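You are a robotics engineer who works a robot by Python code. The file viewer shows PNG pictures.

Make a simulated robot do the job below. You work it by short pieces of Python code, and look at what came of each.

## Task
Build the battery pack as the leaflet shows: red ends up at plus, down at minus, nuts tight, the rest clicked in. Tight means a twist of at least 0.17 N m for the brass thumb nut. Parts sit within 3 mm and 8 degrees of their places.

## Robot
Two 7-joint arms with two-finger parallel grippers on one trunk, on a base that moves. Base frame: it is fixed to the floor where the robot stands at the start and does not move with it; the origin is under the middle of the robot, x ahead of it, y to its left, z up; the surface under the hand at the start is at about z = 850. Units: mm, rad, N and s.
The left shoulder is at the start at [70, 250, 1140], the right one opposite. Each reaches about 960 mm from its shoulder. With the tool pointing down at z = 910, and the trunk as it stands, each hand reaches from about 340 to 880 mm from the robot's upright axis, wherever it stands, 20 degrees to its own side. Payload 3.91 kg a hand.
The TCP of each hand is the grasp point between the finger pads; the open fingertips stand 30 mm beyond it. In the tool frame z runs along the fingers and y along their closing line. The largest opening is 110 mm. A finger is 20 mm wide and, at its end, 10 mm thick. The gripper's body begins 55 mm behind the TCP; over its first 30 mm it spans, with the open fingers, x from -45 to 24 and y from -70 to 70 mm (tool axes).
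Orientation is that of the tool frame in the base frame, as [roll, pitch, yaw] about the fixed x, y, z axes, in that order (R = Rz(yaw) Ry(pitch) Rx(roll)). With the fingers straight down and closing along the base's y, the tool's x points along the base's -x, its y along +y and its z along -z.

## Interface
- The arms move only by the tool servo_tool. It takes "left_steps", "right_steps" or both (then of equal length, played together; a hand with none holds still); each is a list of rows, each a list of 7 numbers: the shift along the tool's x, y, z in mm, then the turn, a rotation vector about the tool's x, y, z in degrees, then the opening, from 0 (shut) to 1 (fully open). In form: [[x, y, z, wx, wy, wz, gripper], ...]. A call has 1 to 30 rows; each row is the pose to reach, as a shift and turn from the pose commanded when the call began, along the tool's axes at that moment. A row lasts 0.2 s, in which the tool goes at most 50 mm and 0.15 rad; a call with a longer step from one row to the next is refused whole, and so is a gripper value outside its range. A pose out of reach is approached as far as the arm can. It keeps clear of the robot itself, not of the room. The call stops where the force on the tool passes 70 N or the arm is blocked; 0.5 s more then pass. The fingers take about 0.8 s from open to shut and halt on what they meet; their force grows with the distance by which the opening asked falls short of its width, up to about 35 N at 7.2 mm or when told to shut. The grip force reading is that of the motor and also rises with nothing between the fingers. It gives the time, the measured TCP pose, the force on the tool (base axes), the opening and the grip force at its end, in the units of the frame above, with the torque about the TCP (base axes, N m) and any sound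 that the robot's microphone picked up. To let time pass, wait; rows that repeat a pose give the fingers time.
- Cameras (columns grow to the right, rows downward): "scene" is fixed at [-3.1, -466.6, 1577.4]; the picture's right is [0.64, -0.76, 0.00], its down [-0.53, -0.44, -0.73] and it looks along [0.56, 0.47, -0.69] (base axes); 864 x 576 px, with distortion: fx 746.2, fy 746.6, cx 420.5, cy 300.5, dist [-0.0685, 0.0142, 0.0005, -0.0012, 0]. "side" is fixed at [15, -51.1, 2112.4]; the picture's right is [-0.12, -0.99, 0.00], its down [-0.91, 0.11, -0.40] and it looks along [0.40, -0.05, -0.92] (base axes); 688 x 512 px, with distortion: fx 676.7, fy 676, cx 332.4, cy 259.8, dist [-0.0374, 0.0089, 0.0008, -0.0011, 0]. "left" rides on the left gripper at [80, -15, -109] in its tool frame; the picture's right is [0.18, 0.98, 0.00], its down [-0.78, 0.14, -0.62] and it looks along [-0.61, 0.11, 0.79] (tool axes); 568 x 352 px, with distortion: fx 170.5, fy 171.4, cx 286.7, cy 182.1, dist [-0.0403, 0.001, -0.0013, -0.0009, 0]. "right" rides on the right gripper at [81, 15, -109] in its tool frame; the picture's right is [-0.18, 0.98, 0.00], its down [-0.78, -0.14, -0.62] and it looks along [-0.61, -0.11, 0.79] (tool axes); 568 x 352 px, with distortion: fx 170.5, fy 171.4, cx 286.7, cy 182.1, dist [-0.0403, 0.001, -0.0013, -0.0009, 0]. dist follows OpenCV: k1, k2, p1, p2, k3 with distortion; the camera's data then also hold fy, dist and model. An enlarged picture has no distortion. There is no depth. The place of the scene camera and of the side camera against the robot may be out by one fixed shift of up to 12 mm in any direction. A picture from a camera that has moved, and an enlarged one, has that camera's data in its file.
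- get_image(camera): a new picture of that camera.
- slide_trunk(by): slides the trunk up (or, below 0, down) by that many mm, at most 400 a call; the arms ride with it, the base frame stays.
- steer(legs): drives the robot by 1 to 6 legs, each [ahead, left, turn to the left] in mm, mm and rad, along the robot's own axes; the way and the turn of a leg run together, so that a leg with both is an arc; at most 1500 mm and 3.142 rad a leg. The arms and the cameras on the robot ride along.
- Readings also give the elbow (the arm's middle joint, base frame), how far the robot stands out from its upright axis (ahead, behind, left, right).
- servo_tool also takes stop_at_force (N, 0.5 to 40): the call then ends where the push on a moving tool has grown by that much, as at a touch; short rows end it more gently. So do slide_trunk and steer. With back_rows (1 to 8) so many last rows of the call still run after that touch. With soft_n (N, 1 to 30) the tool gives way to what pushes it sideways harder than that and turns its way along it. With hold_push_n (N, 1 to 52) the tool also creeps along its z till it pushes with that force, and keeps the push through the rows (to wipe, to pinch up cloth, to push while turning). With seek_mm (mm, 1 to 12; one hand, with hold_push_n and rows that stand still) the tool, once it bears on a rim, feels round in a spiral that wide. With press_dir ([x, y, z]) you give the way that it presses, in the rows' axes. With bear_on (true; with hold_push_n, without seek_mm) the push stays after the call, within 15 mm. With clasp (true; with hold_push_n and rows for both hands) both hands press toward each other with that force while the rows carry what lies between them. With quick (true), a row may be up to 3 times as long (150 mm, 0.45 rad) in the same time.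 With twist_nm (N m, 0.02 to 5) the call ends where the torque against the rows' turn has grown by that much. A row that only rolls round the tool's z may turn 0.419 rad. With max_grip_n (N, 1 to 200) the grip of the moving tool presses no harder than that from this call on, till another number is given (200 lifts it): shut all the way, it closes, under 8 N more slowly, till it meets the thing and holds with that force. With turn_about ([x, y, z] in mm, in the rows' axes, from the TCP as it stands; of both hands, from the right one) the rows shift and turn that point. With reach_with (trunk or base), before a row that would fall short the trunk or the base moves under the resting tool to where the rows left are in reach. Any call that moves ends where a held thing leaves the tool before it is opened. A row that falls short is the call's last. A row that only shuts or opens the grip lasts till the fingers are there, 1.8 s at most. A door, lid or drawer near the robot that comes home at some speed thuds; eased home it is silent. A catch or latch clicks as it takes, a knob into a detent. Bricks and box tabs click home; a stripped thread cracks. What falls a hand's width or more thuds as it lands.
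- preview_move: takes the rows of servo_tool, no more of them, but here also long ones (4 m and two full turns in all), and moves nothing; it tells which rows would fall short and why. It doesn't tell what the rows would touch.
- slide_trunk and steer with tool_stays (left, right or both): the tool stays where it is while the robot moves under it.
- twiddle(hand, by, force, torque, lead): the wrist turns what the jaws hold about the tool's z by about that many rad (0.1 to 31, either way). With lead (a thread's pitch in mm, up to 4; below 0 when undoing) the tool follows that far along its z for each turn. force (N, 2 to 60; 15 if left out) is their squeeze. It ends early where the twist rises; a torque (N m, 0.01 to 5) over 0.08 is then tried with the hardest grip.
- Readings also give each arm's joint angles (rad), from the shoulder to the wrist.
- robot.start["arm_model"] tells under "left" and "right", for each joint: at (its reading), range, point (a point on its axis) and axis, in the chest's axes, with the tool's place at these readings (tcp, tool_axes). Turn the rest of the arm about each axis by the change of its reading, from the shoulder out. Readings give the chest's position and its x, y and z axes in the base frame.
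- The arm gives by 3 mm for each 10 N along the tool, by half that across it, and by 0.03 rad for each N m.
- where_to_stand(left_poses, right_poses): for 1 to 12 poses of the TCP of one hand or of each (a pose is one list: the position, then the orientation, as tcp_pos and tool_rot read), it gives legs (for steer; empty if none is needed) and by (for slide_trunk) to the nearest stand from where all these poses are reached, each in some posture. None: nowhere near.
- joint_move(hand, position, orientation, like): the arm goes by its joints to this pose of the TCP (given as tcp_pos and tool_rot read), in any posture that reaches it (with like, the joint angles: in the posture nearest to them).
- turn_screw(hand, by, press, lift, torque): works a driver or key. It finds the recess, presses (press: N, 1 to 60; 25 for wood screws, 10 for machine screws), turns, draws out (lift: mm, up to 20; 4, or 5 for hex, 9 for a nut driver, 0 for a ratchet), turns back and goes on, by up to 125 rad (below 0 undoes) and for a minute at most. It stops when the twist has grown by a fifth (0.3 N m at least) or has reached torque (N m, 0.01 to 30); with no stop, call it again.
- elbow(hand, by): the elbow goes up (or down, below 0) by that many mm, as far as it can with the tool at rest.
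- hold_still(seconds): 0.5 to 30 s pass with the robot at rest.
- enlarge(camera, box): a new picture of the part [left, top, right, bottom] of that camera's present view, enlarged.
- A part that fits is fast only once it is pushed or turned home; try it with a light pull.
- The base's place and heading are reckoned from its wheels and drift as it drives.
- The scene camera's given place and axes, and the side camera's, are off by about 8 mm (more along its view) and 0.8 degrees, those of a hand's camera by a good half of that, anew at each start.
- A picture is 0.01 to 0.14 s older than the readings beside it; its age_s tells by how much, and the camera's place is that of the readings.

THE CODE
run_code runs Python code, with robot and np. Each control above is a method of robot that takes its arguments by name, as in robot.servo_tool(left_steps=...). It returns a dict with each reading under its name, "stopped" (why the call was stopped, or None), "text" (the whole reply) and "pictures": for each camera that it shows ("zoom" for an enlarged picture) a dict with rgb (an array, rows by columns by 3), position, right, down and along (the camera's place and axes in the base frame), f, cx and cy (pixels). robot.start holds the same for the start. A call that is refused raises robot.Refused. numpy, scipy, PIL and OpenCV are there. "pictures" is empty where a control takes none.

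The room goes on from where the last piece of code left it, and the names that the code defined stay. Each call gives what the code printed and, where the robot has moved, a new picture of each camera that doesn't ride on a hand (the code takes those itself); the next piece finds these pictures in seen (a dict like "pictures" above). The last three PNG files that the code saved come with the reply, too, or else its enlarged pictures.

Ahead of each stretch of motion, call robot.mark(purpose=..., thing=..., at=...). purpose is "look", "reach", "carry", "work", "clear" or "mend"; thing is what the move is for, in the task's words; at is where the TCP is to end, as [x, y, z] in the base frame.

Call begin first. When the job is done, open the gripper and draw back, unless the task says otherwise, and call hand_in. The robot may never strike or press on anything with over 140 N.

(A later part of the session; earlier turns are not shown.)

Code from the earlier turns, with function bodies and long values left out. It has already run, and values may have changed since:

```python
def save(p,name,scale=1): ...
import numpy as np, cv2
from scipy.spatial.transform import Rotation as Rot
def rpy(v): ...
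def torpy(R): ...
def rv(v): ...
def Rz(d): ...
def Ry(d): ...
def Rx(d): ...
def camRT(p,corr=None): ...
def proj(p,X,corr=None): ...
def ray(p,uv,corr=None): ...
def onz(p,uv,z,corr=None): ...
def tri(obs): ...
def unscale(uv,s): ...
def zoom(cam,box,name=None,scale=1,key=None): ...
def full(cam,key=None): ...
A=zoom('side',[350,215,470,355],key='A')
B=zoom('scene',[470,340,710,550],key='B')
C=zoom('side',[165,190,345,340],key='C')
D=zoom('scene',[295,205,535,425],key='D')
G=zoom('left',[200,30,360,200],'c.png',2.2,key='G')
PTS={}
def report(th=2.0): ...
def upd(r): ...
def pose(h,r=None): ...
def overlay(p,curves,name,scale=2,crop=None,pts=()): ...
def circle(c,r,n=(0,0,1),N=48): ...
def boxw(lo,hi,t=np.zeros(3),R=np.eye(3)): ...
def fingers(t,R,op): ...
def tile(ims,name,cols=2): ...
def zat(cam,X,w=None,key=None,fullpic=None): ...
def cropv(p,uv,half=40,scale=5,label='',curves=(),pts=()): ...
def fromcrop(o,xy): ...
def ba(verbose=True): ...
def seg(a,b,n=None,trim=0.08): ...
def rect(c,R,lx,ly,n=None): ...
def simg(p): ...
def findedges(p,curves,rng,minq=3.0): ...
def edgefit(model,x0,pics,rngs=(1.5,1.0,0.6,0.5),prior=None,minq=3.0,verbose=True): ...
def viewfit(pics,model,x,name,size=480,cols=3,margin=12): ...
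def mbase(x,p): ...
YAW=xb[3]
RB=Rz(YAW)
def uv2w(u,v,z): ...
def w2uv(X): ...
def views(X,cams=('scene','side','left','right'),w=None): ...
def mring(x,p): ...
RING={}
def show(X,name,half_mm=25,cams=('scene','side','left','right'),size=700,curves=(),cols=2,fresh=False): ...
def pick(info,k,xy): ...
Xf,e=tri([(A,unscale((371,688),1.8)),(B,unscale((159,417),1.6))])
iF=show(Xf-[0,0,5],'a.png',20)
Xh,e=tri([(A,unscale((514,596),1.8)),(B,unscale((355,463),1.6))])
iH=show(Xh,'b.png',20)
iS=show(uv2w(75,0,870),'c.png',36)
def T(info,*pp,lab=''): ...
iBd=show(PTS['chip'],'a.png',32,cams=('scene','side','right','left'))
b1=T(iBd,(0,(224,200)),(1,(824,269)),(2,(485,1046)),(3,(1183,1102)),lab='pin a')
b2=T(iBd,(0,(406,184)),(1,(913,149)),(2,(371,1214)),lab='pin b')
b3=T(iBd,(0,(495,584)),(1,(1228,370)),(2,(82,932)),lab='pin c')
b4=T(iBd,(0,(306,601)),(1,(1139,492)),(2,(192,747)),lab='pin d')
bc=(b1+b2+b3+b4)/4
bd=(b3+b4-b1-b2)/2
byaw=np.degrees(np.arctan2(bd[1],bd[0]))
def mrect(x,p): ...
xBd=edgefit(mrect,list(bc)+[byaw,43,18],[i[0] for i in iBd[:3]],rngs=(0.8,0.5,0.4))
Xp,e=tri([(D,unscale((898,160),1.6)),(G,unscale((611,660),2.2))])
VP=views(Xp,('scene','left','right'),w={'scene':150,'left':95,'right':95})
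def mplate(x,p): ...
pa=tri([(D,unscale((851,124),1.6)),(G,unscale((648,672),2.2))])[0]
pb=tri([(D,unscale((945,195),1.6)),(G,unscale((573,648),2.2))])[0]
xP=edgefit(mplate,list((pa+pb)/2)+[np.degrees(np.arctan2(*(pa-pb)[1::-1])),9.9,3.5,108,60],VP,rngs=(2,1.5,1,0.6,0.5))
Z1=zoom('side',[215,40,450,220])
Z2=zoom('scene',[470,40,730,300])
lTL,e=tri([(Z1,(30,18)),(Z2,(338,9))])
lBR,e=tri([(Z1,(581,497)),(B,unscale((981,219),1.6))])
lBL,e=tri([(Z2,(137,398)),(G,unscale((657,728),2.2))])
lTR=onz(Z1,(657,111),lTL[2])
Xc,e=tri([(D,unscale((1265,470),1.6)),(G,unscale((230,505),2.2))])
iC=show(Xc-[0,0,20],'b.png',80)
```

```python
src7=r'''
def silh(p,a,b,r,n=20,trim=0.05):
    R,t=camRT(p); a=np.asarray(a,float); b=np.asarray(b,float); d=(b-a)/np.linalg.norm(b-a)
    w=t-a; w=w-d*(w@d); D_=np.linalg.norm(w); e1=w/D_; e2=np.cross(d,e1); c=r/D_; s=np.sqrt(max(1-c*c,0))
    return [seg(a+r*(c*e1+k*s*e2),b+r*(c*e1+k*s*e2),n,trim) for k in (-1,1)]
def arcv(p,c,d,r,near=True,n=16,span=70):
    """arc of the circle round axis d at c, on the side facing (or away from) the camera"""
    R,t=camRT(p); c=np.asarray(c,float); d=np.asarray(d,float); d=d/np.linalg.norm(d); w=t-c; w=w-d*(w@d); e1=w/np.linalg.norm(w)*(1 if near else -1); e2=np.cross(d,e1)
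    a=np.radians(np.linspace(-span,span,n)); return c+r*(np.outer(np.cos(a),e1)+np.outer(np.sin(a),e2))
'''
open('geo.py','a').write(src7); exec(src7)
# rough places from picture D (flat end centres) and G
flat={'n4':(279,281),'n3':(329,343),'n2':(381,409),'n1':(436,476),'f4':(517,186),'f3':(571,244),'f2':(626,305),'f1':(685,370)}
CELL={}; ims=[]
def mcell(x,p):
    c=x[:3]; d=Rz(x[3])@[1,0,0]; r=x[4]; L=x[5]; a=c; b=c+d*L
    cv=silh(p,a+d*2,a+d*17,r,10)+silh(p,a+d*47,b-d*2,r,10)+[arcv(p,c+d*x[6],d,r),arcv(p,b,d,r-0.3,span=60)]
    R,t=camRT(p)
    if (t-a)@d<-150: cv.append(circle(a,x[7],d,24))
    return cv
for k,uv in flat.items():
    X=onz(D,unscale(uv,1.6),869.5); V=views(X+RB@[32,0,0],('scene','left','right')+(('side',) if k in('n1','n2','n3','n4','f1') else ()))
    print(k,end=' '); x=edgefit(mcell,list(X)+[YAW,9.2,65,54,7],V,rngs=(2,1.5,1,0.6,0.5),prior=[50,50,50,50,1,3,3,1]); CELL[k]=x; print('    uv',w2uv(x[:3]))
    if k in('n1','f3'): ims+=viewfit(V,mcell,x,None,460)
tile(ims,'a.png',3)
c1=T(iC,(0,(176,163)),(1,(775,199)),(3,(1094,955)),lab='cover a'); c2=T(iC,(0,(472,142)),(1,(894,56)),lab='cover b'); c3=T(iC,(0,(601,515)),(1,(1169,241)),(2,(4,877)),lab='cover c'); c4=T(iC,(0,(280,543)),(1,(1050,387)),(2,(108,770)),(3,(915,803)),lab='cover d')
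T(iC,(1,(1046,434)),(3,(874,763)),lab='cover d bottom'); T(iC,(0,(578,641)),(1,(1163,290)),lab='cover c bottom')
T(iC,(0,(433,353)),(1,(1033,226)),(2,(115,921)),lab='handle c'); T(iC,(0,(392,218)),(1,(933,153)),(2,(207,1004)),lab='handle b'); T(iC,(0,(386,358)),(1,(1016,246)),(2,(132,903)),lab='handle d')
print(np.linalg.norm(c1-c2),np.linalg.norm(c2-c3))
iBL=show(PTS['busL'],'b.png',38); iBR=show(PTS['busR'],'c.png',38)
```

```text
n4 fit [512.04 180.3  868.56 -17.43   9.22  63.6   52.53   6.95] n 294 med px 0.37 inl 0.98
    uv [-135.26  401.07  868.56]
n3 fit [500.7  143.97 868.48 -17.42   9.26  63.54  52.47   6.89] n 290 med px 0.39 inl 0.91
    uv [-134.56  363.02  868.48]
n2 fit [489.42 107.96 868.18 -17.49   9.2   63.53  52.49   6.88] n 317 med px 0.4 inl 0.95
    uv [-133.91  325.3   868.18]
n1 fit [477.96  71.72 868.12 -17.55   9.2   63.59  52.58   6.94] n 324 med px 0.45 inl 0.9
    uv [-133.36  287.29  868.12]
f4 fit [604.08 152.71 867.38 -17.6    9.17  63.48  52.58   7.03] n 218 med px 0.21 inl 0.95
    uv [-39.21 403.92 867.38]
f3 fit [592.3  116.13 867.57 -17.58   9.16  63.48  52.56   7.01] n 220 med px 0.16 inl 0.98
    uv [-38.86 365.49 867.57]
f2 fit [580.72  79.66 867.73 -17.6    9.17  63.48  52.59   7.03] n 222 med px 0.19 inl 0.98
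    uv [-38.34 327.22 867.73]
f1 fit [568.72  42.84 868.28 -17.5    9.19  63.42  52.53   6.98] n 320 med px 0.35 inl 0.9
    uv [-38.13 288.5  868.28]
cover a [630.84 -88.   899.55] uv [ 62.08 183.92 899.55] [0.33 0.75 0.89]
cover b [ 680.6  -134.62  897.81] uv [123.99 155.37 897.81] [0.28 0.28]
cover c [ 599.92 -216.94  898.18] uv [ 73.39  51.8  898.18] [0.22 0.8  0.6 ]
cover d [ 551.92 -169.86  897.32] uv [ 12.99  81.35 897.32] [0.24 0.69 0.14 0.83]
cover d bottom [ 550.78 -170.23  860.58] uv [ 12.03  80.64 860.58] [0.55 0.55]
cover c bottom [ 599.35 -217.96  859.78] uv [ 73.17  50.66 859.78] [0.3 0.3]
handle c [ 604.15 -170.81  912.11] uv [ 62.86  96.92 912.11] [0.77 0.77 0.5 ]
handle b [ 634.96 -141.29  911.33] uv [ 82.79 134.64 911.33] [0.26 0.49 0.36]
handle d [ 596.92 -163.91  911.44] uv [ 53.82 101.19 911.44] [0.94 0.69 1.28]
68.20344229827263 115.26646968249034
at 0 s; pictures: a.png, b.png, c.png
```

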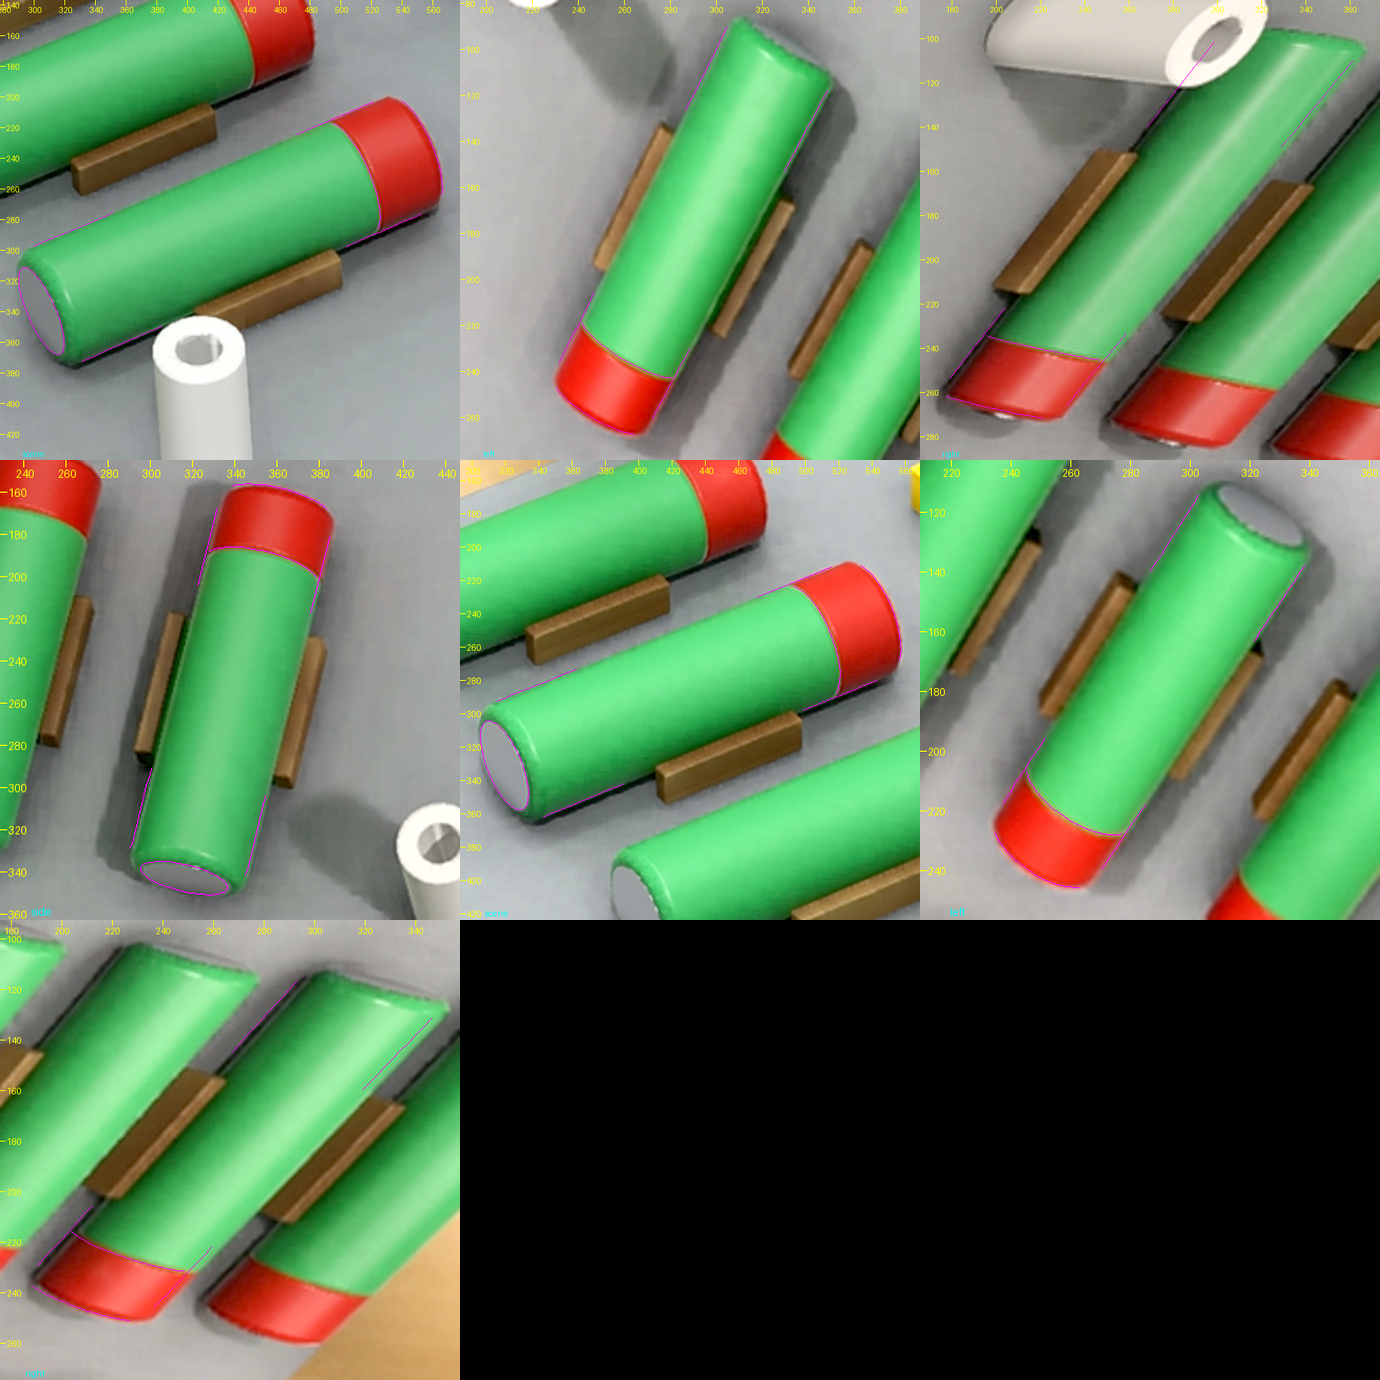

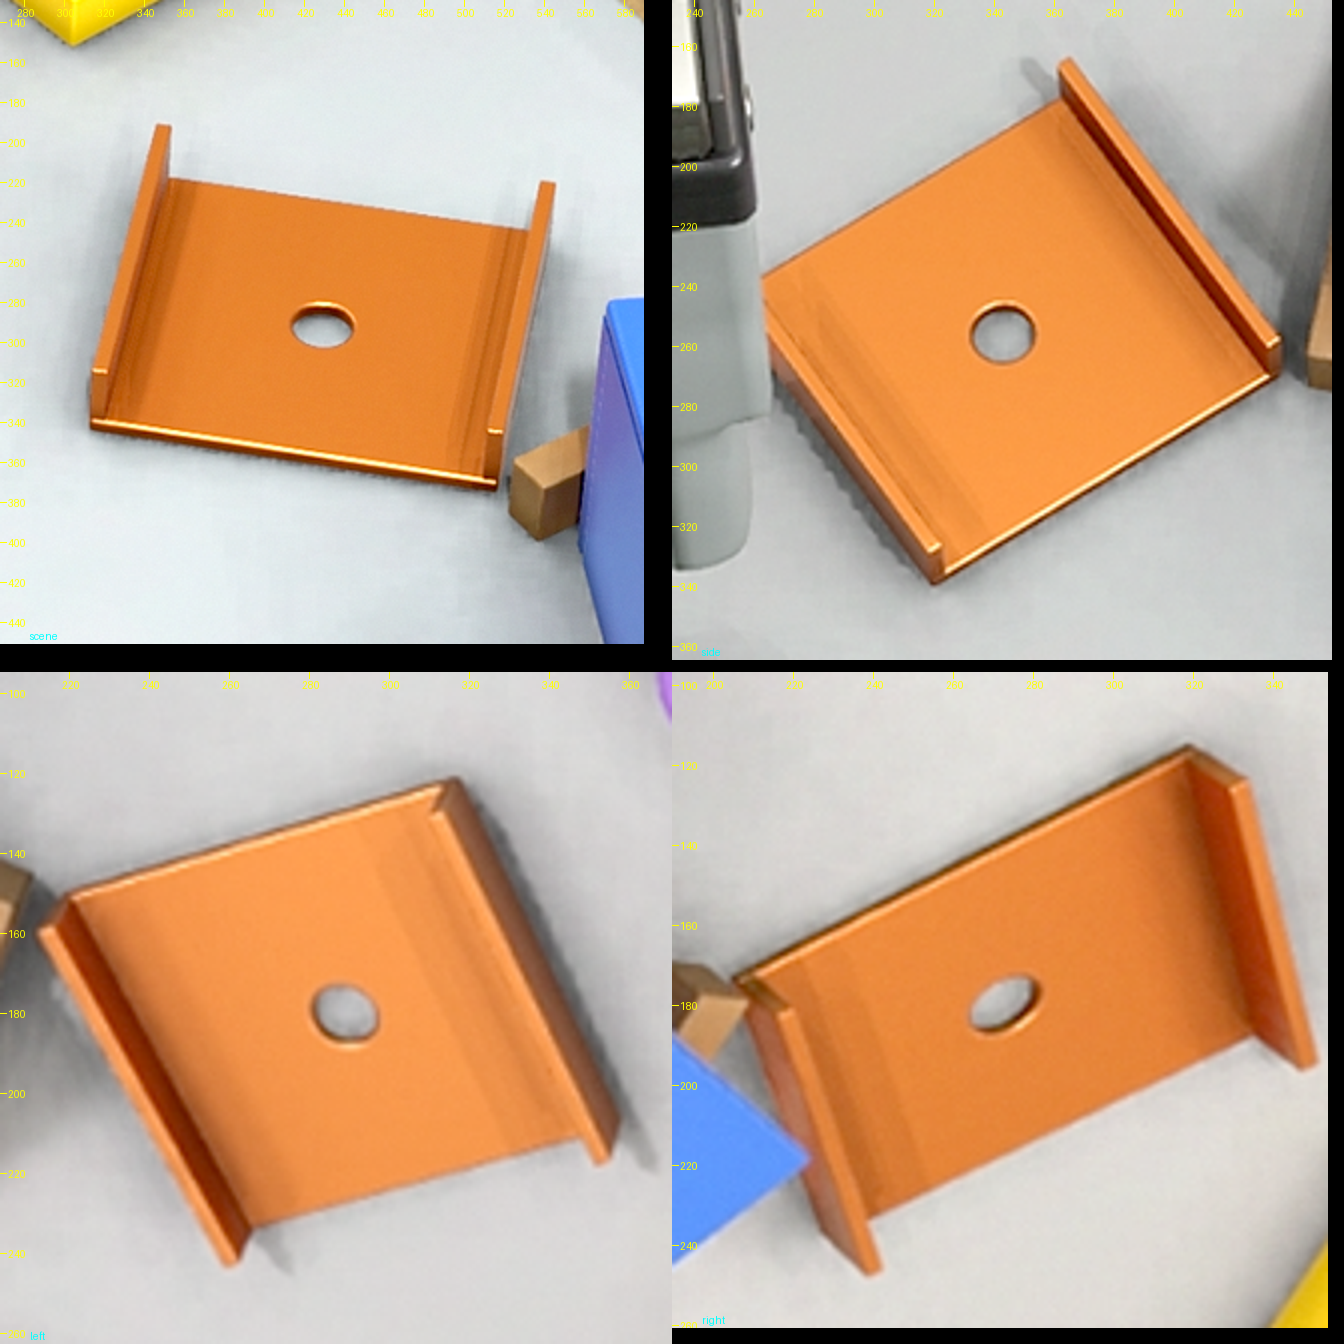

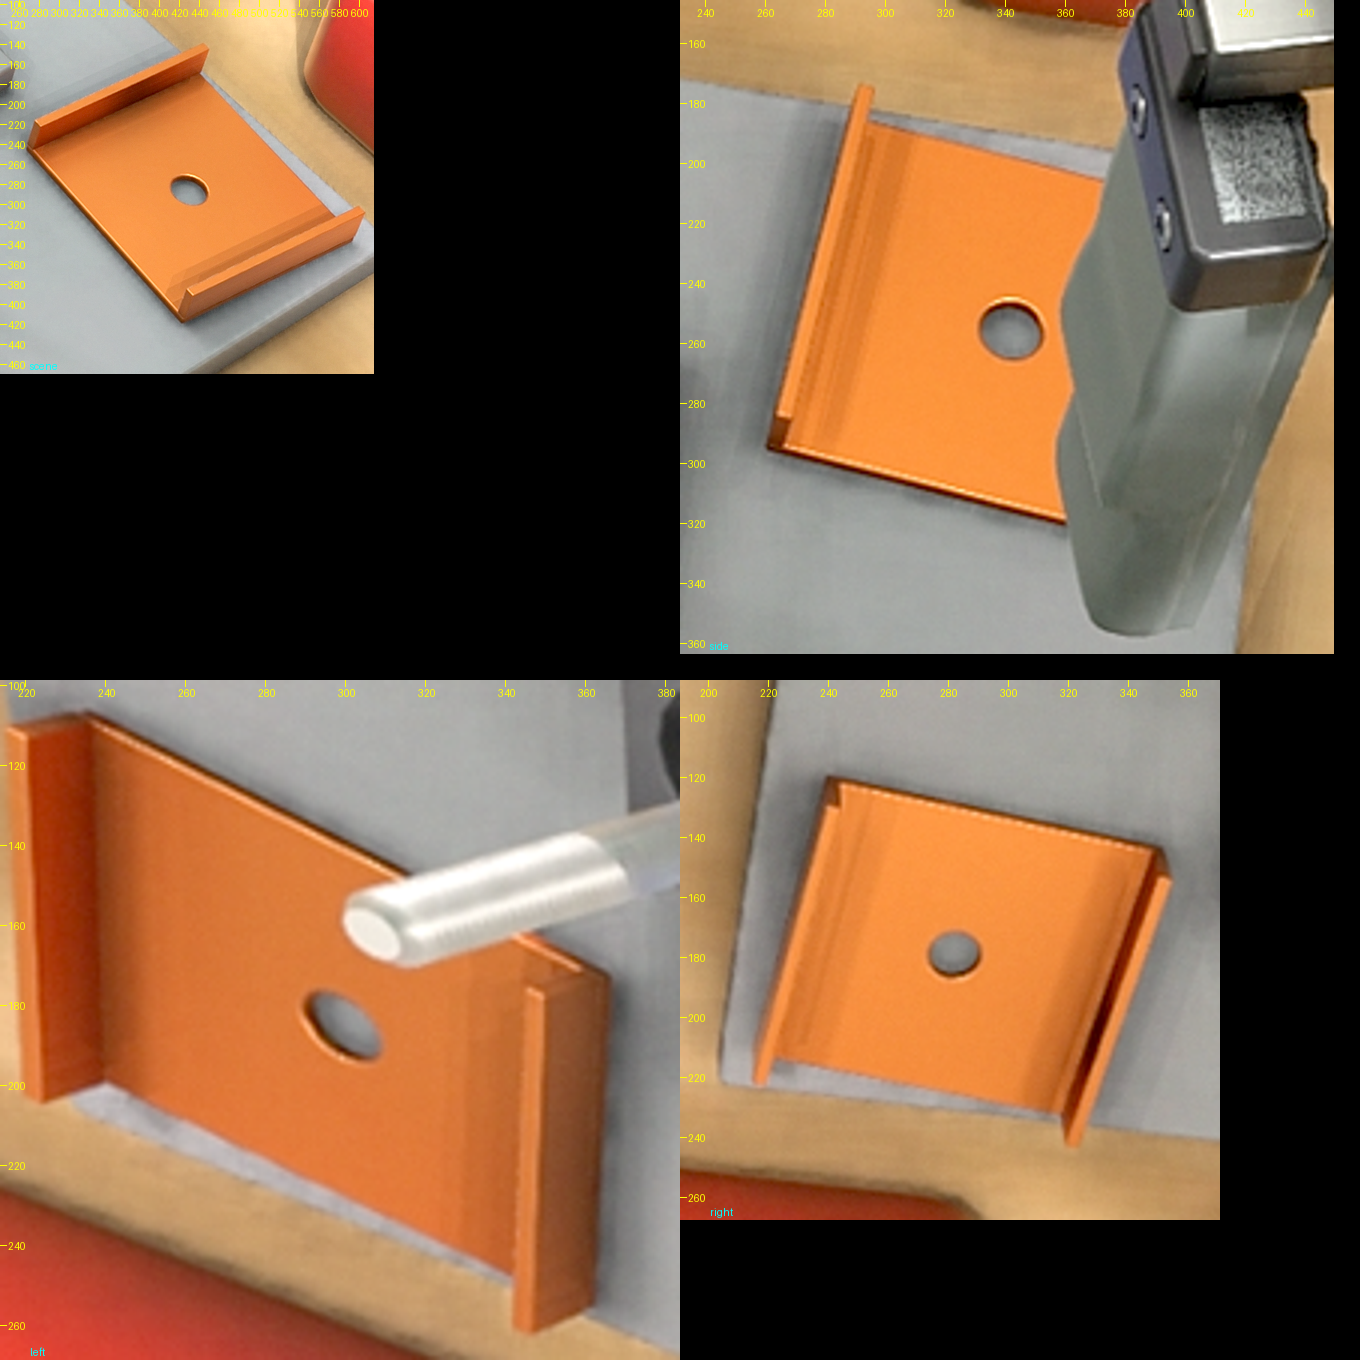

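```python
src8=r'''
CMD={}; GRIP={}; LOG=[]
def down(yaw_y):
    """tool pointing down, its y axis at this heading (deg)"""
    return Rz(yaw_y-90)@np.diag([-1.,1,-1])
def W(p=None,R=None,g=None,v=46,r=25,w=0.135): return dict(p=p,R=R,g=g,v=v,r=r,w=w)
def plan(start,wps,acc=0.34):
    """start=(t,R,opening mm) -> list of (t,R,g), one per row"""
    P=[np.array(start[0],float)]; Rs=[start[1]]; Gs=[start[2]]
    for w in wps:
        P.append(P[-1] if w['p'] is None else np.array(w['p'],float)); Rs.append(Rs[-1] if w['R'] is None else w['R']); Gs.append(Gs[-1] if w['g'] is None else w['g'])
    n=len(wps); rot=[Rot.from_matrix(Rs[i].T@Rs[i+1]).as_rotvec() for i in range(n)]
    Ls=[max(np.linalg.norm(P[i+1]-P[i]),np.linalg.norm(rot[i])*150,1e-3) for i in range(n)]
    S=np.concatenate([[0],np.cumsum(Ls)]); s=np.linspace(0,S[-1],900)
    rad=[0]+[min(wps[i]['r'],0.5*Ls[i],0.5*Ls[i+1]) for i in range(n-1)]+[0]
    def ramp(x,r): return np.maximum(x,0) if r<1e-6 else np.where(np.abs(x)<r,(x+r)**2/(4*r),np.maximum(x,0))
    F=np.stack([(ramp(s-S[i],rad[i])-ramp(s-S[i+1],rad[i+1]))/Ls[i] for i in range(n)],1)
    pos=P[0]+F@np.diff(P,axis=0); gg=Gs[0]+F@np.diff(Gs)
    RR=Rot.from_matrix(np.repeat(Rs[0][None],len(s),0))
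    for i in range(n): RR=RR*Rot.from_rotvec(np.outer(F[:,i],rot[i]))
    k=np.clip(np.searchsorted(S,s[1:]-1e-9)-1,0,n-1); vm=np.array([w['v'] for w in wps])[k]; wm=np.array([w['w'] for w in wps])[k]
    dp=np.linalg.norm(np.diff(pos,axis=0),axis=1); da=(RR[:-1].inv()*RR[1:]).magnitude()
    d=np.maximum(np.maximum(dp/46,da/0.135),1e-9)     # rows at full pace
    sp=np.minimum(1,d/np.maximum(np.maximum(dp/vm,da/wm),1e-12)); v=np.concatenate([[0],np.minimum(sp[1:],sp[:-1]),[0]])
    for i in range(len(d)): v[i+1]=min(v[i+1],np.sqrt(v[i]**2+2*acc*d[i]))
    for i in range(len(d)-1,-1,-1): v[i]=min(v[i],np.sqrt(v[i+1]**2+2*acc*d[i]))
    tt=np.concatenate([[0],np.cumsum(2*d/(v[1:]+v[:-1]+1e-12))]); N=max(1,int(np.ceil(tt[-1])))
    out=[]
    for j in range(1,N+1):
        x=np.interp(tt[-1]*j/N,tt,np.arange(len(s))); i=min(int(x),len(s)-2); f=x-i
        out.append((pos[i]*(1-f)+pos[i+1]*f,(RR[i]*Rot.from_rotvec(f*(RR[i].inv()*RR[i+1]).as_rotvec())).as_matrix(),gg[i]*(1-f)+gg[i+1]*f))
    return out
def torows(c,traj):
    t0,R0=c
    return [[float(a) for a in list(R0.T@(t-t0))+list(np.degrees(Rot.from_matrix(R0.T@R).as_rotvec()))+[min(1,max(0,g/110))]] for t,R,g in traj]
def mpose(h):
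    return pose(h)
def bias(h):
    t,R=pose(h); tc,Rc=CMD[h]; return t-tc, R@Rc.T
def brief(r,hs=('left','right')):
    for h in hs:
        t,R=pose(h,r); b,dR=bias(h)
        print(h,'t',t,'bias',b,np.round(Rot.from_matrix(dR).as_rotvec()*1000,1),'F',r[h+'_wrist_force'],'T',r[h+'_ft_torque'],'op',r[h+'_opening'],'gf',r[h+'_grasp_force'],'q',np.round(r[h+'_joint angles'],2))
    known=('left_','right_','time:','trunk travel','robot x','stands out','chest ')
    ex=[l for l in r['text'].split('\n') if l.strip() and not l.startswith(known)]
    print('t=%.1f'%r['time'],'chest',r.get('chest position'),'stopped:',r['stopped'],ex)
def run(trajs,quiet=False,**kw):
    """trajs: {hand: list of commanded (t,R,g)}; split in calls of 30 rows"""
    N=max(len(t) for t in trajs.values()); trajs={h:list(t)+[t[-1]]*(N-len(t)) for h,t in trajs.items()}
    nc=(N+29)//30; cuts=[round(N*i/nc) for i in range(nc+1)]
    for a,b in zip(cuts,cuts[1:]):
        r=upd(robot.servo_tool(**{h+'_steps':torows(CMD[h],t[a:b]) for h,t in trajs.items()},**kw)); LOG.append(r['text'])
        for h,t in trajs.items():
            old=CMD[h]; CMD[h]=(t[b-1][0].copy(),t[b-1][1].copy()); GRIP[h]=t[b-1][2]
            if r['stopped'] or kw.get('hold_push_n'):
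                tm,Rm=pose(h); CMD[h]=(tm-BI.get(h,np.zeros(3)),CMD[h][1] if Rot.from_matrix(Rm@CMD[h][1].T).magnitude()<0.02 else Rm)
        if r['stopped']: break
    if not quiet: brief(r,list(trajs))
    return r
BI={}
def mk(h,wps,comp=True,acc=0.34):
    """waypoints are wanted true poses; the present offset between commanded and measured pose is taken out"""
    b,dR=bias(h) if comp is True else ((np.zeros(3),np.eye(3)) if comp is False else comp)
    if comp is True: BI[h]=b
    ww=[dict(w,p=None if w['p'] is None else np.asarray(w['p'],float)-b,R=None if w['R'] is None else dR.T@w['R']) for w in wps]
    return plan((CMD[h][0],CMD[h][1],GRIP[h]),ww,acc)
def stay(h,g,n=1): return [(CMD[h][0],CMD[h][1],g)]*n
def preview(trajs):
    tr={h:t if len(t)<=30 else [t[int(i)] for i in np.linspace(0,len(t)-1,30)] for h,t in trajs.items()}
    N=max(len(t) for t in tr.values()); tr={h:list(t)+[t[-1]]*(N-len(t)) for h,t in tr.items()}
    r=robot.preview_move(**{h+'_steps':torows(CMD[h],t) for h,t in tr.items()}); print('preview:',r['text'][:600]); return r
# ---- clearance model
SC={}
def sbox(c,R,half): return ('b',np.asarray(c,float),np.asarray(R,float),np.asarray(half,float))
def scyl(a,b,r): return ('c',np.asarray(a,float),np.asarray(b,float),r)
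def sdf(s,P):
    if s[0]=='b':
        q=np.abs((P-s[1])@s[2])-s[3]; return np.linalg.norm(np.maximum(q,0),axis=1)+np.minimum(q.max(1),0)
    d=s[2]-s[1]; L=np.linalg.norm(d); d=d/L; w=P-(s[1]+s[2])/2; h=w@d
    q=np.stack([np.linalg.norm(w-np.outer(h,d),axis=1)-s[3],np.abs(h)-L/2],1); return np.linalg.norm(np.maximum(q,0),axis=1)+np.minimum(q.max(1),0)
def boxpts(lo,hi,st):
    ax=[np.linspace(l,h,max(2,int(np.ceil((h-l)/st))+1)) for l,h in zip(lo,hi)]; G=np.stack(np.meshgrid(*ax,indexing='ij'),-1)
    m=np.ones(G.shape[:3],bool); m[1:-1,1:-1,1:-1]=False; return G[m]
def cylpts(a,b,r,st):
    a=np.asarray(a,float); b=np.asarray(b,float); L=np.linalg.norm(b-a); N=max(8,int(2*np.pi*r/st))
    return np.concatenate([circle(a+(b-a)*f,r,b-a,N) for f in np.linspace(0,1,max(2,int(L/st)+1))]+[circle(e,r*f,b-a,N) for e in (a,b) for f in (0.01,0.33,0.66)])
_FIN=np.concatenate([boxpts((-10,0,4),(10,10.5,30),2),boxpts((-10,0,-38),(10,15.5,5),2.5),boxpts((-12,0,-72),(12,16,-38),4)])
_sp=np.random.RandomState(0).randn(300,3); _sp/=np.linalg.norm(_sp,axis=1,keepdims=True)
_BODY=np.concatenate([boxpts((-45,-62,-115),(26,62,-55),4),cylpts((0,0,-110),(0,0,-190),48,8),_sp*72+[0,0,-190]])
def handpts(h,g):
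    f=_FIN+[0,g/2,0]; sy=-1 if h=='left' else 1
    return {'fing':np.concatenate([f,f*[1,-1,1]]),'body':_BODY,'cam':np.concatenate([_sp*26+[87,16*sy,-118],cylpts((30,5*sy,-140),(85,16*sy,-130),12,6)])}
def check(h,traj,held=None,width=None,skip=(),th=8,sub=3,start=None,show=True):
    st=start or (CMD[h][0],CMD[h][1],GRIP[h]); tr=[st]+list(traj); best={}
    for k,(a,b) in enumerate(zip(tr,tr[1:])):
        dr=Rot.from_matrix(a[1].T@b[1]).as_rotvec()
        for f in np.arange(1,sub+1)/sub:
            t=a[0]*(1-f)+b[0]*f; R=a[1]@rv(dr*f); g=max(a[2]*(1-f)+b[2]*f,width or 0); hp=handpts(h,g)
            if held is not None: hp['held']=held
            for pn,P in hp.items():
                Pw=P@R.T+t; c=Pw.mean(0); rad=np.linalg.norm(Pw-c,axis=1).max()
                for n,s in SC.items():
                    if n in skip or (pn,n) in skip or sdf(s,c[None])[0]>rad+th: continue
                    d=sdf(s,Pw).min()
                    if d<th and d<best.get((pn,n),(1e9,))[0]: best[pn,n]=(round(float(d),1),k)
    if show: print('clear',h,len(traj),'rows:',sorted([(v,k) for k,v in best.items()]))
    return best
'''
open('geo.py','a').write(src8); exec(src8)
for h in ('left','right'): CMD[h]=(pose(h)[0],down(90)); GRIP[h]=110
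ZM=859.4
def bus(i,pp):
    a,b,c,d=[T(i,*p,lab='bus') for p in pp]; cen=(a+b+c+d)/4; w=(b-a+c-d)/2; l=(a-d+b-c)/2
    print(' centre',cen,'across yaw',np.degrees(np.arctan2(w[1],w[0])),'along yaw',np.degrees(np.arctan2(l[1],l[0])),np.linalg.norm(w),np.linalg.norm(l)); return cen,np.degrees(np.arctan2(l[1],l[0]))
BUSL=bus(iBL,[[(0,(164,125)),(2,(603,1162)),(3,(1309,1066))],[(0,(548,182)),(1,(1064,60)),(2,(231,1265)),(3,(873,1274))],[(0,(495,431)),(1,(1274,343)),(2,(47,929)),(3,(786,1011))],[(0,(99,372)),(1,(934,549)),(2,(438,811)),(3,(1240,782))]])
BUSR=bus(iBR,[[(0,(206,45)),(1,(867,86)),(2,(524,1330)),(3,(1074,1145))],[(0,(362,209)),(2,(35,1100)),(3,(759,1083))],[(0,(189,290)),(2,(17,731)),(3,(833,807))],[(0,(37,122)),(1,(785,415)),(2,(535,988)),(3,(1164,878))]])
T(iBL,(0,(544,484)),(3,(747,1001)),lab='wood top near right'); T(iBL,(0,(514,461)),(3,(695,994)),lab='wood top near left')
print(w2uv(onz(C,unscale([(990,111),(1007,112),(964,238)],1.8),869.4)))
print('mat',w2uv(onz(A,unscale([(839,895),(0,747)],1.8),ZM)),w2uv(onz(D,unscale([(203,270),(845,18)],1.6),ZM)))
print('table edge',w2uv(onz(A,unscale([(0,800),(600,897)],1.8),851)))
```

```text
bus [650.56 -12.58 869.18] uv [ 57.01 261.71 869.18] [0.48 0.09 0.41]
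bus [671.44 -53.92 869.46] uv [ 89.86 229.06 869.46] [0.37 0.48 0.39 0.49]
bus [632.34 -73.92 869.54] uv [ 59.07 197.75 869.54] [0.36 0.59 0.48 0.48]
bus [611.14 -32.85 869.35] uv [ 25.99 230.05 869.35] [0.41 0.47 0.38 0.53]
 centre [641.37 -43.32 869.38] across yaw -62.94875315392261 along yaw 27.152643265844734 46.268057412511034 44.11971139111787
bus [ 617.65 -333.71  869.05] uv [127.03 -53.41 869.05] [0.36 0.54 0.19 0.69]
bus [ 600.15 -376.37  868.55] uv [123.88 -99.42 868.55] [0.37 0.18 0.41]
bus [ 559.62 -359.17  868.97] uv [ 79.99 -95.87 868.97] [0.19 0.08 0.2 ]
bus [ 577.21 -316.8   869.19] uv [ 83.32 -50.12 869.19] [0.08 0.36 0.12 0.46]
 centre [ 588.66 -346.51  868.94] across yaw -112.41681066057832 along yaw -22.843994579568996 45.993419930373946 43.933173345385356
wood top near right [622.32 -86.89 878.98] uv [ 53.64 182.28 878.98] [2.03 2.03]
wood top near left [637.79 -74.44 858.27] uv [ 64.4  198.98 858.27] [1.72 1.72]
[[107.15 194.36 869.4 ]
 [107.92 188.6  869.4 ]
 [ 58.26 193.02 869.4 ]]
mat [[-143.26 -108.56  859.4 ]
 [-147.42  141.67  859.4 ]] [[-151.75  430.07  859.4 ]
 [ 121.58  435.33  859.4 ]]
table edge [[-160.93  139.    851.  ]
 [-155.14  -40.49  851.  ]]
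at 0 s; pictures: none, as the robot has not moved
```

```python
def sock(i,j,z=885): return uv2w((i-1.5)*26,j*17+0.0,z)
RT=Rz(-17.5)
SC.clear()
SC['mat']=sbox(uv2w(-12,162,ZM-10),RT,(135,272,10)); SC['table']=sbox(uv2w(100,150,851-20),RT,(262,900,20))
SC['plate']=sbox(uv2w(0,0,863.5),RB,(93,36,4)); SC['block']=sbox(uv2w(0,0,876),RB,(54,30,9))
SC['stud1']=scyl(uv2w(-26,0,885),uv2w(-26,0,957.3),3); SC['stud2']=scyl(uv2w(26,0,885),uv2w(26,0,957.3),3)
SC['holder']=sbox(uv2w(-76.1,0.15,870.8),RB,(12,5.4,3.4)); SC['frame']=sbox(uv2w(76.2,0.2,869.3),RB,(13.4,25.5,1.8))
def stand(n,z0,r): x=RING[n][0]; SC[n]=scyl([x[0],x[1],z0],x[:3],r)
for n,r in (('sl1',6.5),('sl2',6.5),('spL',9),('spR',9),('nutL',12.4),('nutR',12.4)): stand(n,ZM,r)
for k,x in CELL.items():
    d=Rz(x[3])@[1,0,0]; a=np.array([x[0],x[1],868.5]); SC[k]=scyl(a,a+d*65,9.2); SC['rail'+k]=sbox(a+d*32.5+[0,0,-6.5],Rz(x[3]),(12,13,2.7))
SC['yellow']=sbox([xP[0],xP[1],863.7],Rz(xP[3]),(54,30,4.2))
SC['cover']=sbox([615.8,-152.3,878.8],Rz(46),(57.5,34,19.5)); SC['handle']=sbox([615.8,-152.5,905],Rz(46),(22,6,7))
SC['busL']=sbox(list(BUSL[0][:2])+[864.4],Rz(BUSL[1]),(22,24,5)); SC['busR']=sbox(list(BUSR[0][:2])+[864.4],Rz(BUSR[1]),(22,24,5))
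SC['wood']=sbox(uv2w(82.5,190.5,864.4),RT,(25,3,5))
SC['board']=sbox([xBd[0],xBd[1],863.6],Rz(xBd[3]),(22,9,4.1)); SC['fuse']=sbox([417.4,-171.9,869.3],Rz(72.6),(9.5,3,9.8)); SC['fstand']=sbox([417.4,-171.9,862.8],Rz(72.6),(12,5.4,3.4))
e1=lTL-lBL; e1/=np.linalg.norm(e1); e2=lBL-lBR; e2-=e1*(e1@e2); e2/=np.linalg.norm(e2); e3=np.cross(e1,e2)
SC['leaflet']=sbox((lTL+lBR)/2,np.stack([e1,e2,e3],1),(152,212,2))
SC['tray']=sbox(uv2w(178,-125,866),RT,(60,60,16))
def cellgrasp(k,red_up,e,s0=4.0,b=7.2,x=None):
    """TCP pose on lying cell k; also the cell in the tool frame: top end, direction to the bottom"""
    x=CELL[k] if x is None else x; d=Rz(x[3])@[1,0,0]; a=np.array([x[0],x[1],868.5]); up=np.array([0,0,1.]); er=np.radians(e)
    top,dn=(a+d*65,-d) if red_up else (a,d)
    z=dn*np.cos(er)-up*np.sin(er); y=Rz(x[3])@[0,1,0]; R=np.stack([np.cross(y,z),y,z],1)
    corner=top+dn*s0-up*b; sx=1 if R[2,0]<0 else -1
    t=corner-R@[10*sx,0,30]
    return t,R,(top-t)@R,dn@R
def cellplace(i,j,topT,dnT,head,ztop):
    """hand stands toward this heading (deg, in base uv axes)"""
    n=np.array([0,0,-1.]); n=n-dnT*(n@dnT); n/=np.linalg.norm(n)
    hw=RB@Rz(head)@[1,0,0]; dw=np.array([0,0,-1.])
    R=np.stack([dw,hw,np.cross(dw,hw)],1)@np.stack([dnT,n,np.cross(dnT,n)],1).T
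    return sock(i,j,ztop)-R@topT,R
SCsave=dict(SC)
SC['sl1']=scyl(uv2w(26,0,885),uv2w(26,0,919),6.5); SC['sl2']=scyl(uv2w(-26,0,885),uv2w(-26,0,919),6.5); SC['fuse']=sbox(uv2w(-76.1,0,880),RB,(9.5,3,7))
PLAN=[('n1',1,45,2,-1,180+30),('n2',1,45,2,1,180-30),('n3',0,20,1,-1,-6),('n4',0,20,1,1,6),('f1',0,40,3,-1,-20),('f2',0,40,3,1,20),('f3',1,55,0,-1,200),('f4',1,55,0,1,160)]
for k,ru,e,i,j,head in PLAN:
    t,R,tp,dn=cellgrasp(k,ru,e); print(k,'pick',t); check('left',[(t,R,26)],start=(t,R,26),skip=(k,),th=25,sub=1); robot_p=preview({'left':[(t,R,26)]})
    SC.pop(k)
    t,R=cellplace(i,j,tp,dn,head,933); print('   place',t); check('left',[(t,R,23)],start=(t,R,23),th=15,sub=1); preview({'left':[(t,R,26)]})
    SC['c%d%d'%(i,j)]=scyl(sock(i,j,868),sock(i,j,933),9.2)
SC.clear(); SC.update(SCsave)
```

```text
n1 pick [549.6   49.06 889.58]
clear left 1 rows: [((1.9, 0), ('fing', 'mat')), ((5.4, 0), ('fing', 'n2')), ((9.3, 0), ('fing', 'railn1')), ((9.4, 0), ('fing', 'railn2')), ((10.3, 0), ('fing', 'table')), ((14.8, 0), ('fing', 'f2')), ((15.7, 0), ('fing', 'f1')), ((19.0, 0), ('body', 'f1')), ((19.0, 0), ('body', 'f2')), ((22.6, 0), ('body', 'f3'))]
preview: every row is in reach
   place [ 500.26 -267.44  943.14]
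clear left 1 rows: [((4.2, 0), ('fing', 'stud1')), ((10.0, 0), ('fing', 'stud2')), ((10.1, 0), ('fing', 'sl2')), ((11.6, 0), ('fing', 'sl1'))]
preview: every row is in reach
n2 pick [561.09  85.39 889.58]
clear left 1 rows: [((1.9, 0), ('fing', 'mat')), ((5.1, 0), ('fing', 'n3')), ((9.3, 0), ('fing', 'railn2')), ((9.4, 0), ('fing', 'railn1')), ((9.4, 0), ('fing', 'railn3')), ((10.3, 0), ('fing', 'table')), ((14.4, 0), ('fing', 'f1')), ((14.9, 0), ('fing', 'f3')), ((15.8, 0), ('fing', 'f2')), ((19.0, 0), ('body', 'f1')), ((19.0, 0), ('body', 'f2')), ((19.0, 0), ('body', 'f3')), ((22.7, 0), ('body', 'f4'))]
preview: every row is in reach
   place [ 517.63 -215.17  943.14]
clear left 1 rows: [((3.1, 0), ('fing', 'c2-1')), ((4.2, 0), ('fing', 'stud1')), ((10.0, 0), ('fing', 'stud2')), ((10.1, 0), ('fing', 'sl2')), ((11.6, 0), ('fing', 'sl1'))]
preview: every row is in reach
n3 pick [480.88 150.19 880.96]
clear left 1 rows: [((1.9, 0), ('fing', 'mat')), ((5.4, 0), ('fing', 'n4')), ((10.3, 0), ('fing', 'table')), ((14.4, 0), ('fing', 'railn3')), ((14.4, 0), ('fing', 'railn4')), ((14.5, 0), ('fing', 'railn2'))]
preview: left hand would fall short: row 1 (row 1: joint 4, 5 at its end (1 is at the shoulder); short by 62.0 mm and 0.262 rad; another posture of the arm reaches the last pose; with reach_with the robot looks for a place from which the rows are in reach)
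   place [ 507.59 -260.14  953.77]
clear left 1 rows: [((4.3, 0), ('fing', 'c2-1')), ((4.5, 0), ('fing', 'stud1')), ((6.8, 0), ('fing', 'c21')), ((9.1, 0), ('fing', 'stud2')), ((9.8, 0), ('fing', 'sl2'))]
preview: left hand would fall short: row 1 (row 1: joint 2 at its end (1 is at the shoulder); short by 13.0 mm and 0.017 rad; no clear posture reaches the last pose from here; it does with the base 0.0 mm ahead and -100.0 to the left; it does with the tool turned by [-0.227, 0.105, 0.087] rad about the base axes; with reach_with the robot looks for a place from which the rows are in reach)
n4 pick [492.22 186.52 880.96]
clear left 1 rows: [((1.9, 0), ('fing', 'mat')), ((10.3, 0), ('fing', 'table')), ((14.4, 0), ('fing', 'railn4')), ((14.5, 0), ('fing', 'railn3'))]
preview: left hand would fall short: row 1 (row 1: joint 4, 5 at its end (1 is at the shoulder); short by 65.0 mm and 0.262 rad; another posture of the arm reaches the last pose; with reach_with the robot looks for a place from which the rows are in reach)
   place [ 519.13 -225.4   953.77]
clear left 1 rows: [((2.6, 0), ('fing', 'c1-1')), ((4.3, 0), ('fing', 'c21')), ((4.5, 0), ('fing', 'stud1')), ((6.8, 0), ('fing', 'c2-1')), ((9.1, 0), ('fing', 'stud2')), ((9.8, 0), ('fing', 'sl2'))]
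preview: every row is in reach
f1 pick [556.75  46.61 888.24]
clear left 1 rows: [((1.9, 0), ('fing', 'mat')), ((6.0, 0), ('fing', 'f2')), ((10.3, 0), ('fing', 'table')), ((10.5, 0), ('fing', 'railf1')), ((11.0, 0), ('fing', 'railf2')), ((16.4, 0), ('fing', 'spL'))]
preview: every row is in reach
   place [ 561.07 -283.65  945.55]
clear left 1 rows: [((7.8, 0), ('fing', 'stud2')), ((8.2, 0), ('fing', 'c2-1')), ((10.5, 0), ('fing', 'sl1'))]
preview: left hand would fall short: row 1 (row 1: joint 2, 6 at its end (1 is at the shoulder); short by 110.0 mm and 0.262 rad; no clear posture reaches the last pose from here; it does with the base 0.0 mm ahead and -200.0 to the left; with reach_with the robot looks for a place from which the rows are in reach)
f2 pick [568.76  83.45 888.24]
clear left 1 rows: [((1.9, 0), ('fing', 'mat')), ((5.6, 0), ('fing', 'f3')), ((10.3, 0), ('fing', 'table')), ((10.5, 0), ('fing', 'railf1')), ((10.5, 0), ('fing', 'railf2')), ((10.6, 0), ('fing', 'railf3'))]
preview: every row is in reach
   place [ 576.05 -238.57  945.55]
clear left 1 rows: [((1.7, 0), ('fing', 'c3-1')), ((7.8, 0), ('fing', 'stud2')), ((8.2, 0), ('fing', 'c21')), ((10.5, 0), ('fing', 'sl1'))]
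preview: left hand would fall short: row 1 (row 1: joint 2 at its end (1 is at the shoulder); short by 39.0 mm and 0.07 rad; no clear posture reaches the last pose from here; it does with the base 100.0 mm ahead and 0.0 to the left; it does with the tool turned by [-0.279, -0.384, 0.244] rad about the base axes; with reach_with the robot looks for a place from which the rows are in reach)
f3 pick [659.04  94.98 891.61]
clear left 1 rows: [((1.9, 0), ('fing', 'mat')), ((5.7, 0), ('fing', 'f4')), ((6.7, 0), ('fing', 'railf3')), ((6.9, 0), ('fing', 'railf2')), ((6.9, 0), ('fing', 'railf4')), ((10.3, 0), ('fing', 'table')), ((14.9, 0), ('body', 'leaflet')), ((18.7, 0), ('fing', 'yellow'))]
preview: every row is in reach
   place [ 448.47 -247.45  938.02]
clear left 1 rows: [((7.8, 0), ('fing', 'stud1')), ((8.2, 0), ('fing', 'c1-1')), ((9.3, 0), ('fing', 'sl2'))]
preview: every row is in reach
f4 pick [670.82 131.54 891.61]
clear left 1 rows: [((1.9, 0), ('fing', 'mat')), ((6.7, 0), ('fing', 'railf4')), ((7.1, 0), ('fing', 'railf3')), ((10.3, 0), ('fing', 'table')), ((14.4, 0), ('body', 'leaflet')), ((18.4, 0), ('fing', 'yellow'))]
preview: every row is in reach
   place [ 464.17 -200.19  938.02]
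clear left 1 rows: [((1.7, 0), ('fing', 'c0-1')), ((7.8, 0), ('fing', 'stud1')), ((8.2, 0), ('fing', 'c11')), ((9.3, 0), ('fing', 'sl2'))]
preview: every row is in reach
at 0 s; pictures: scene, side
```

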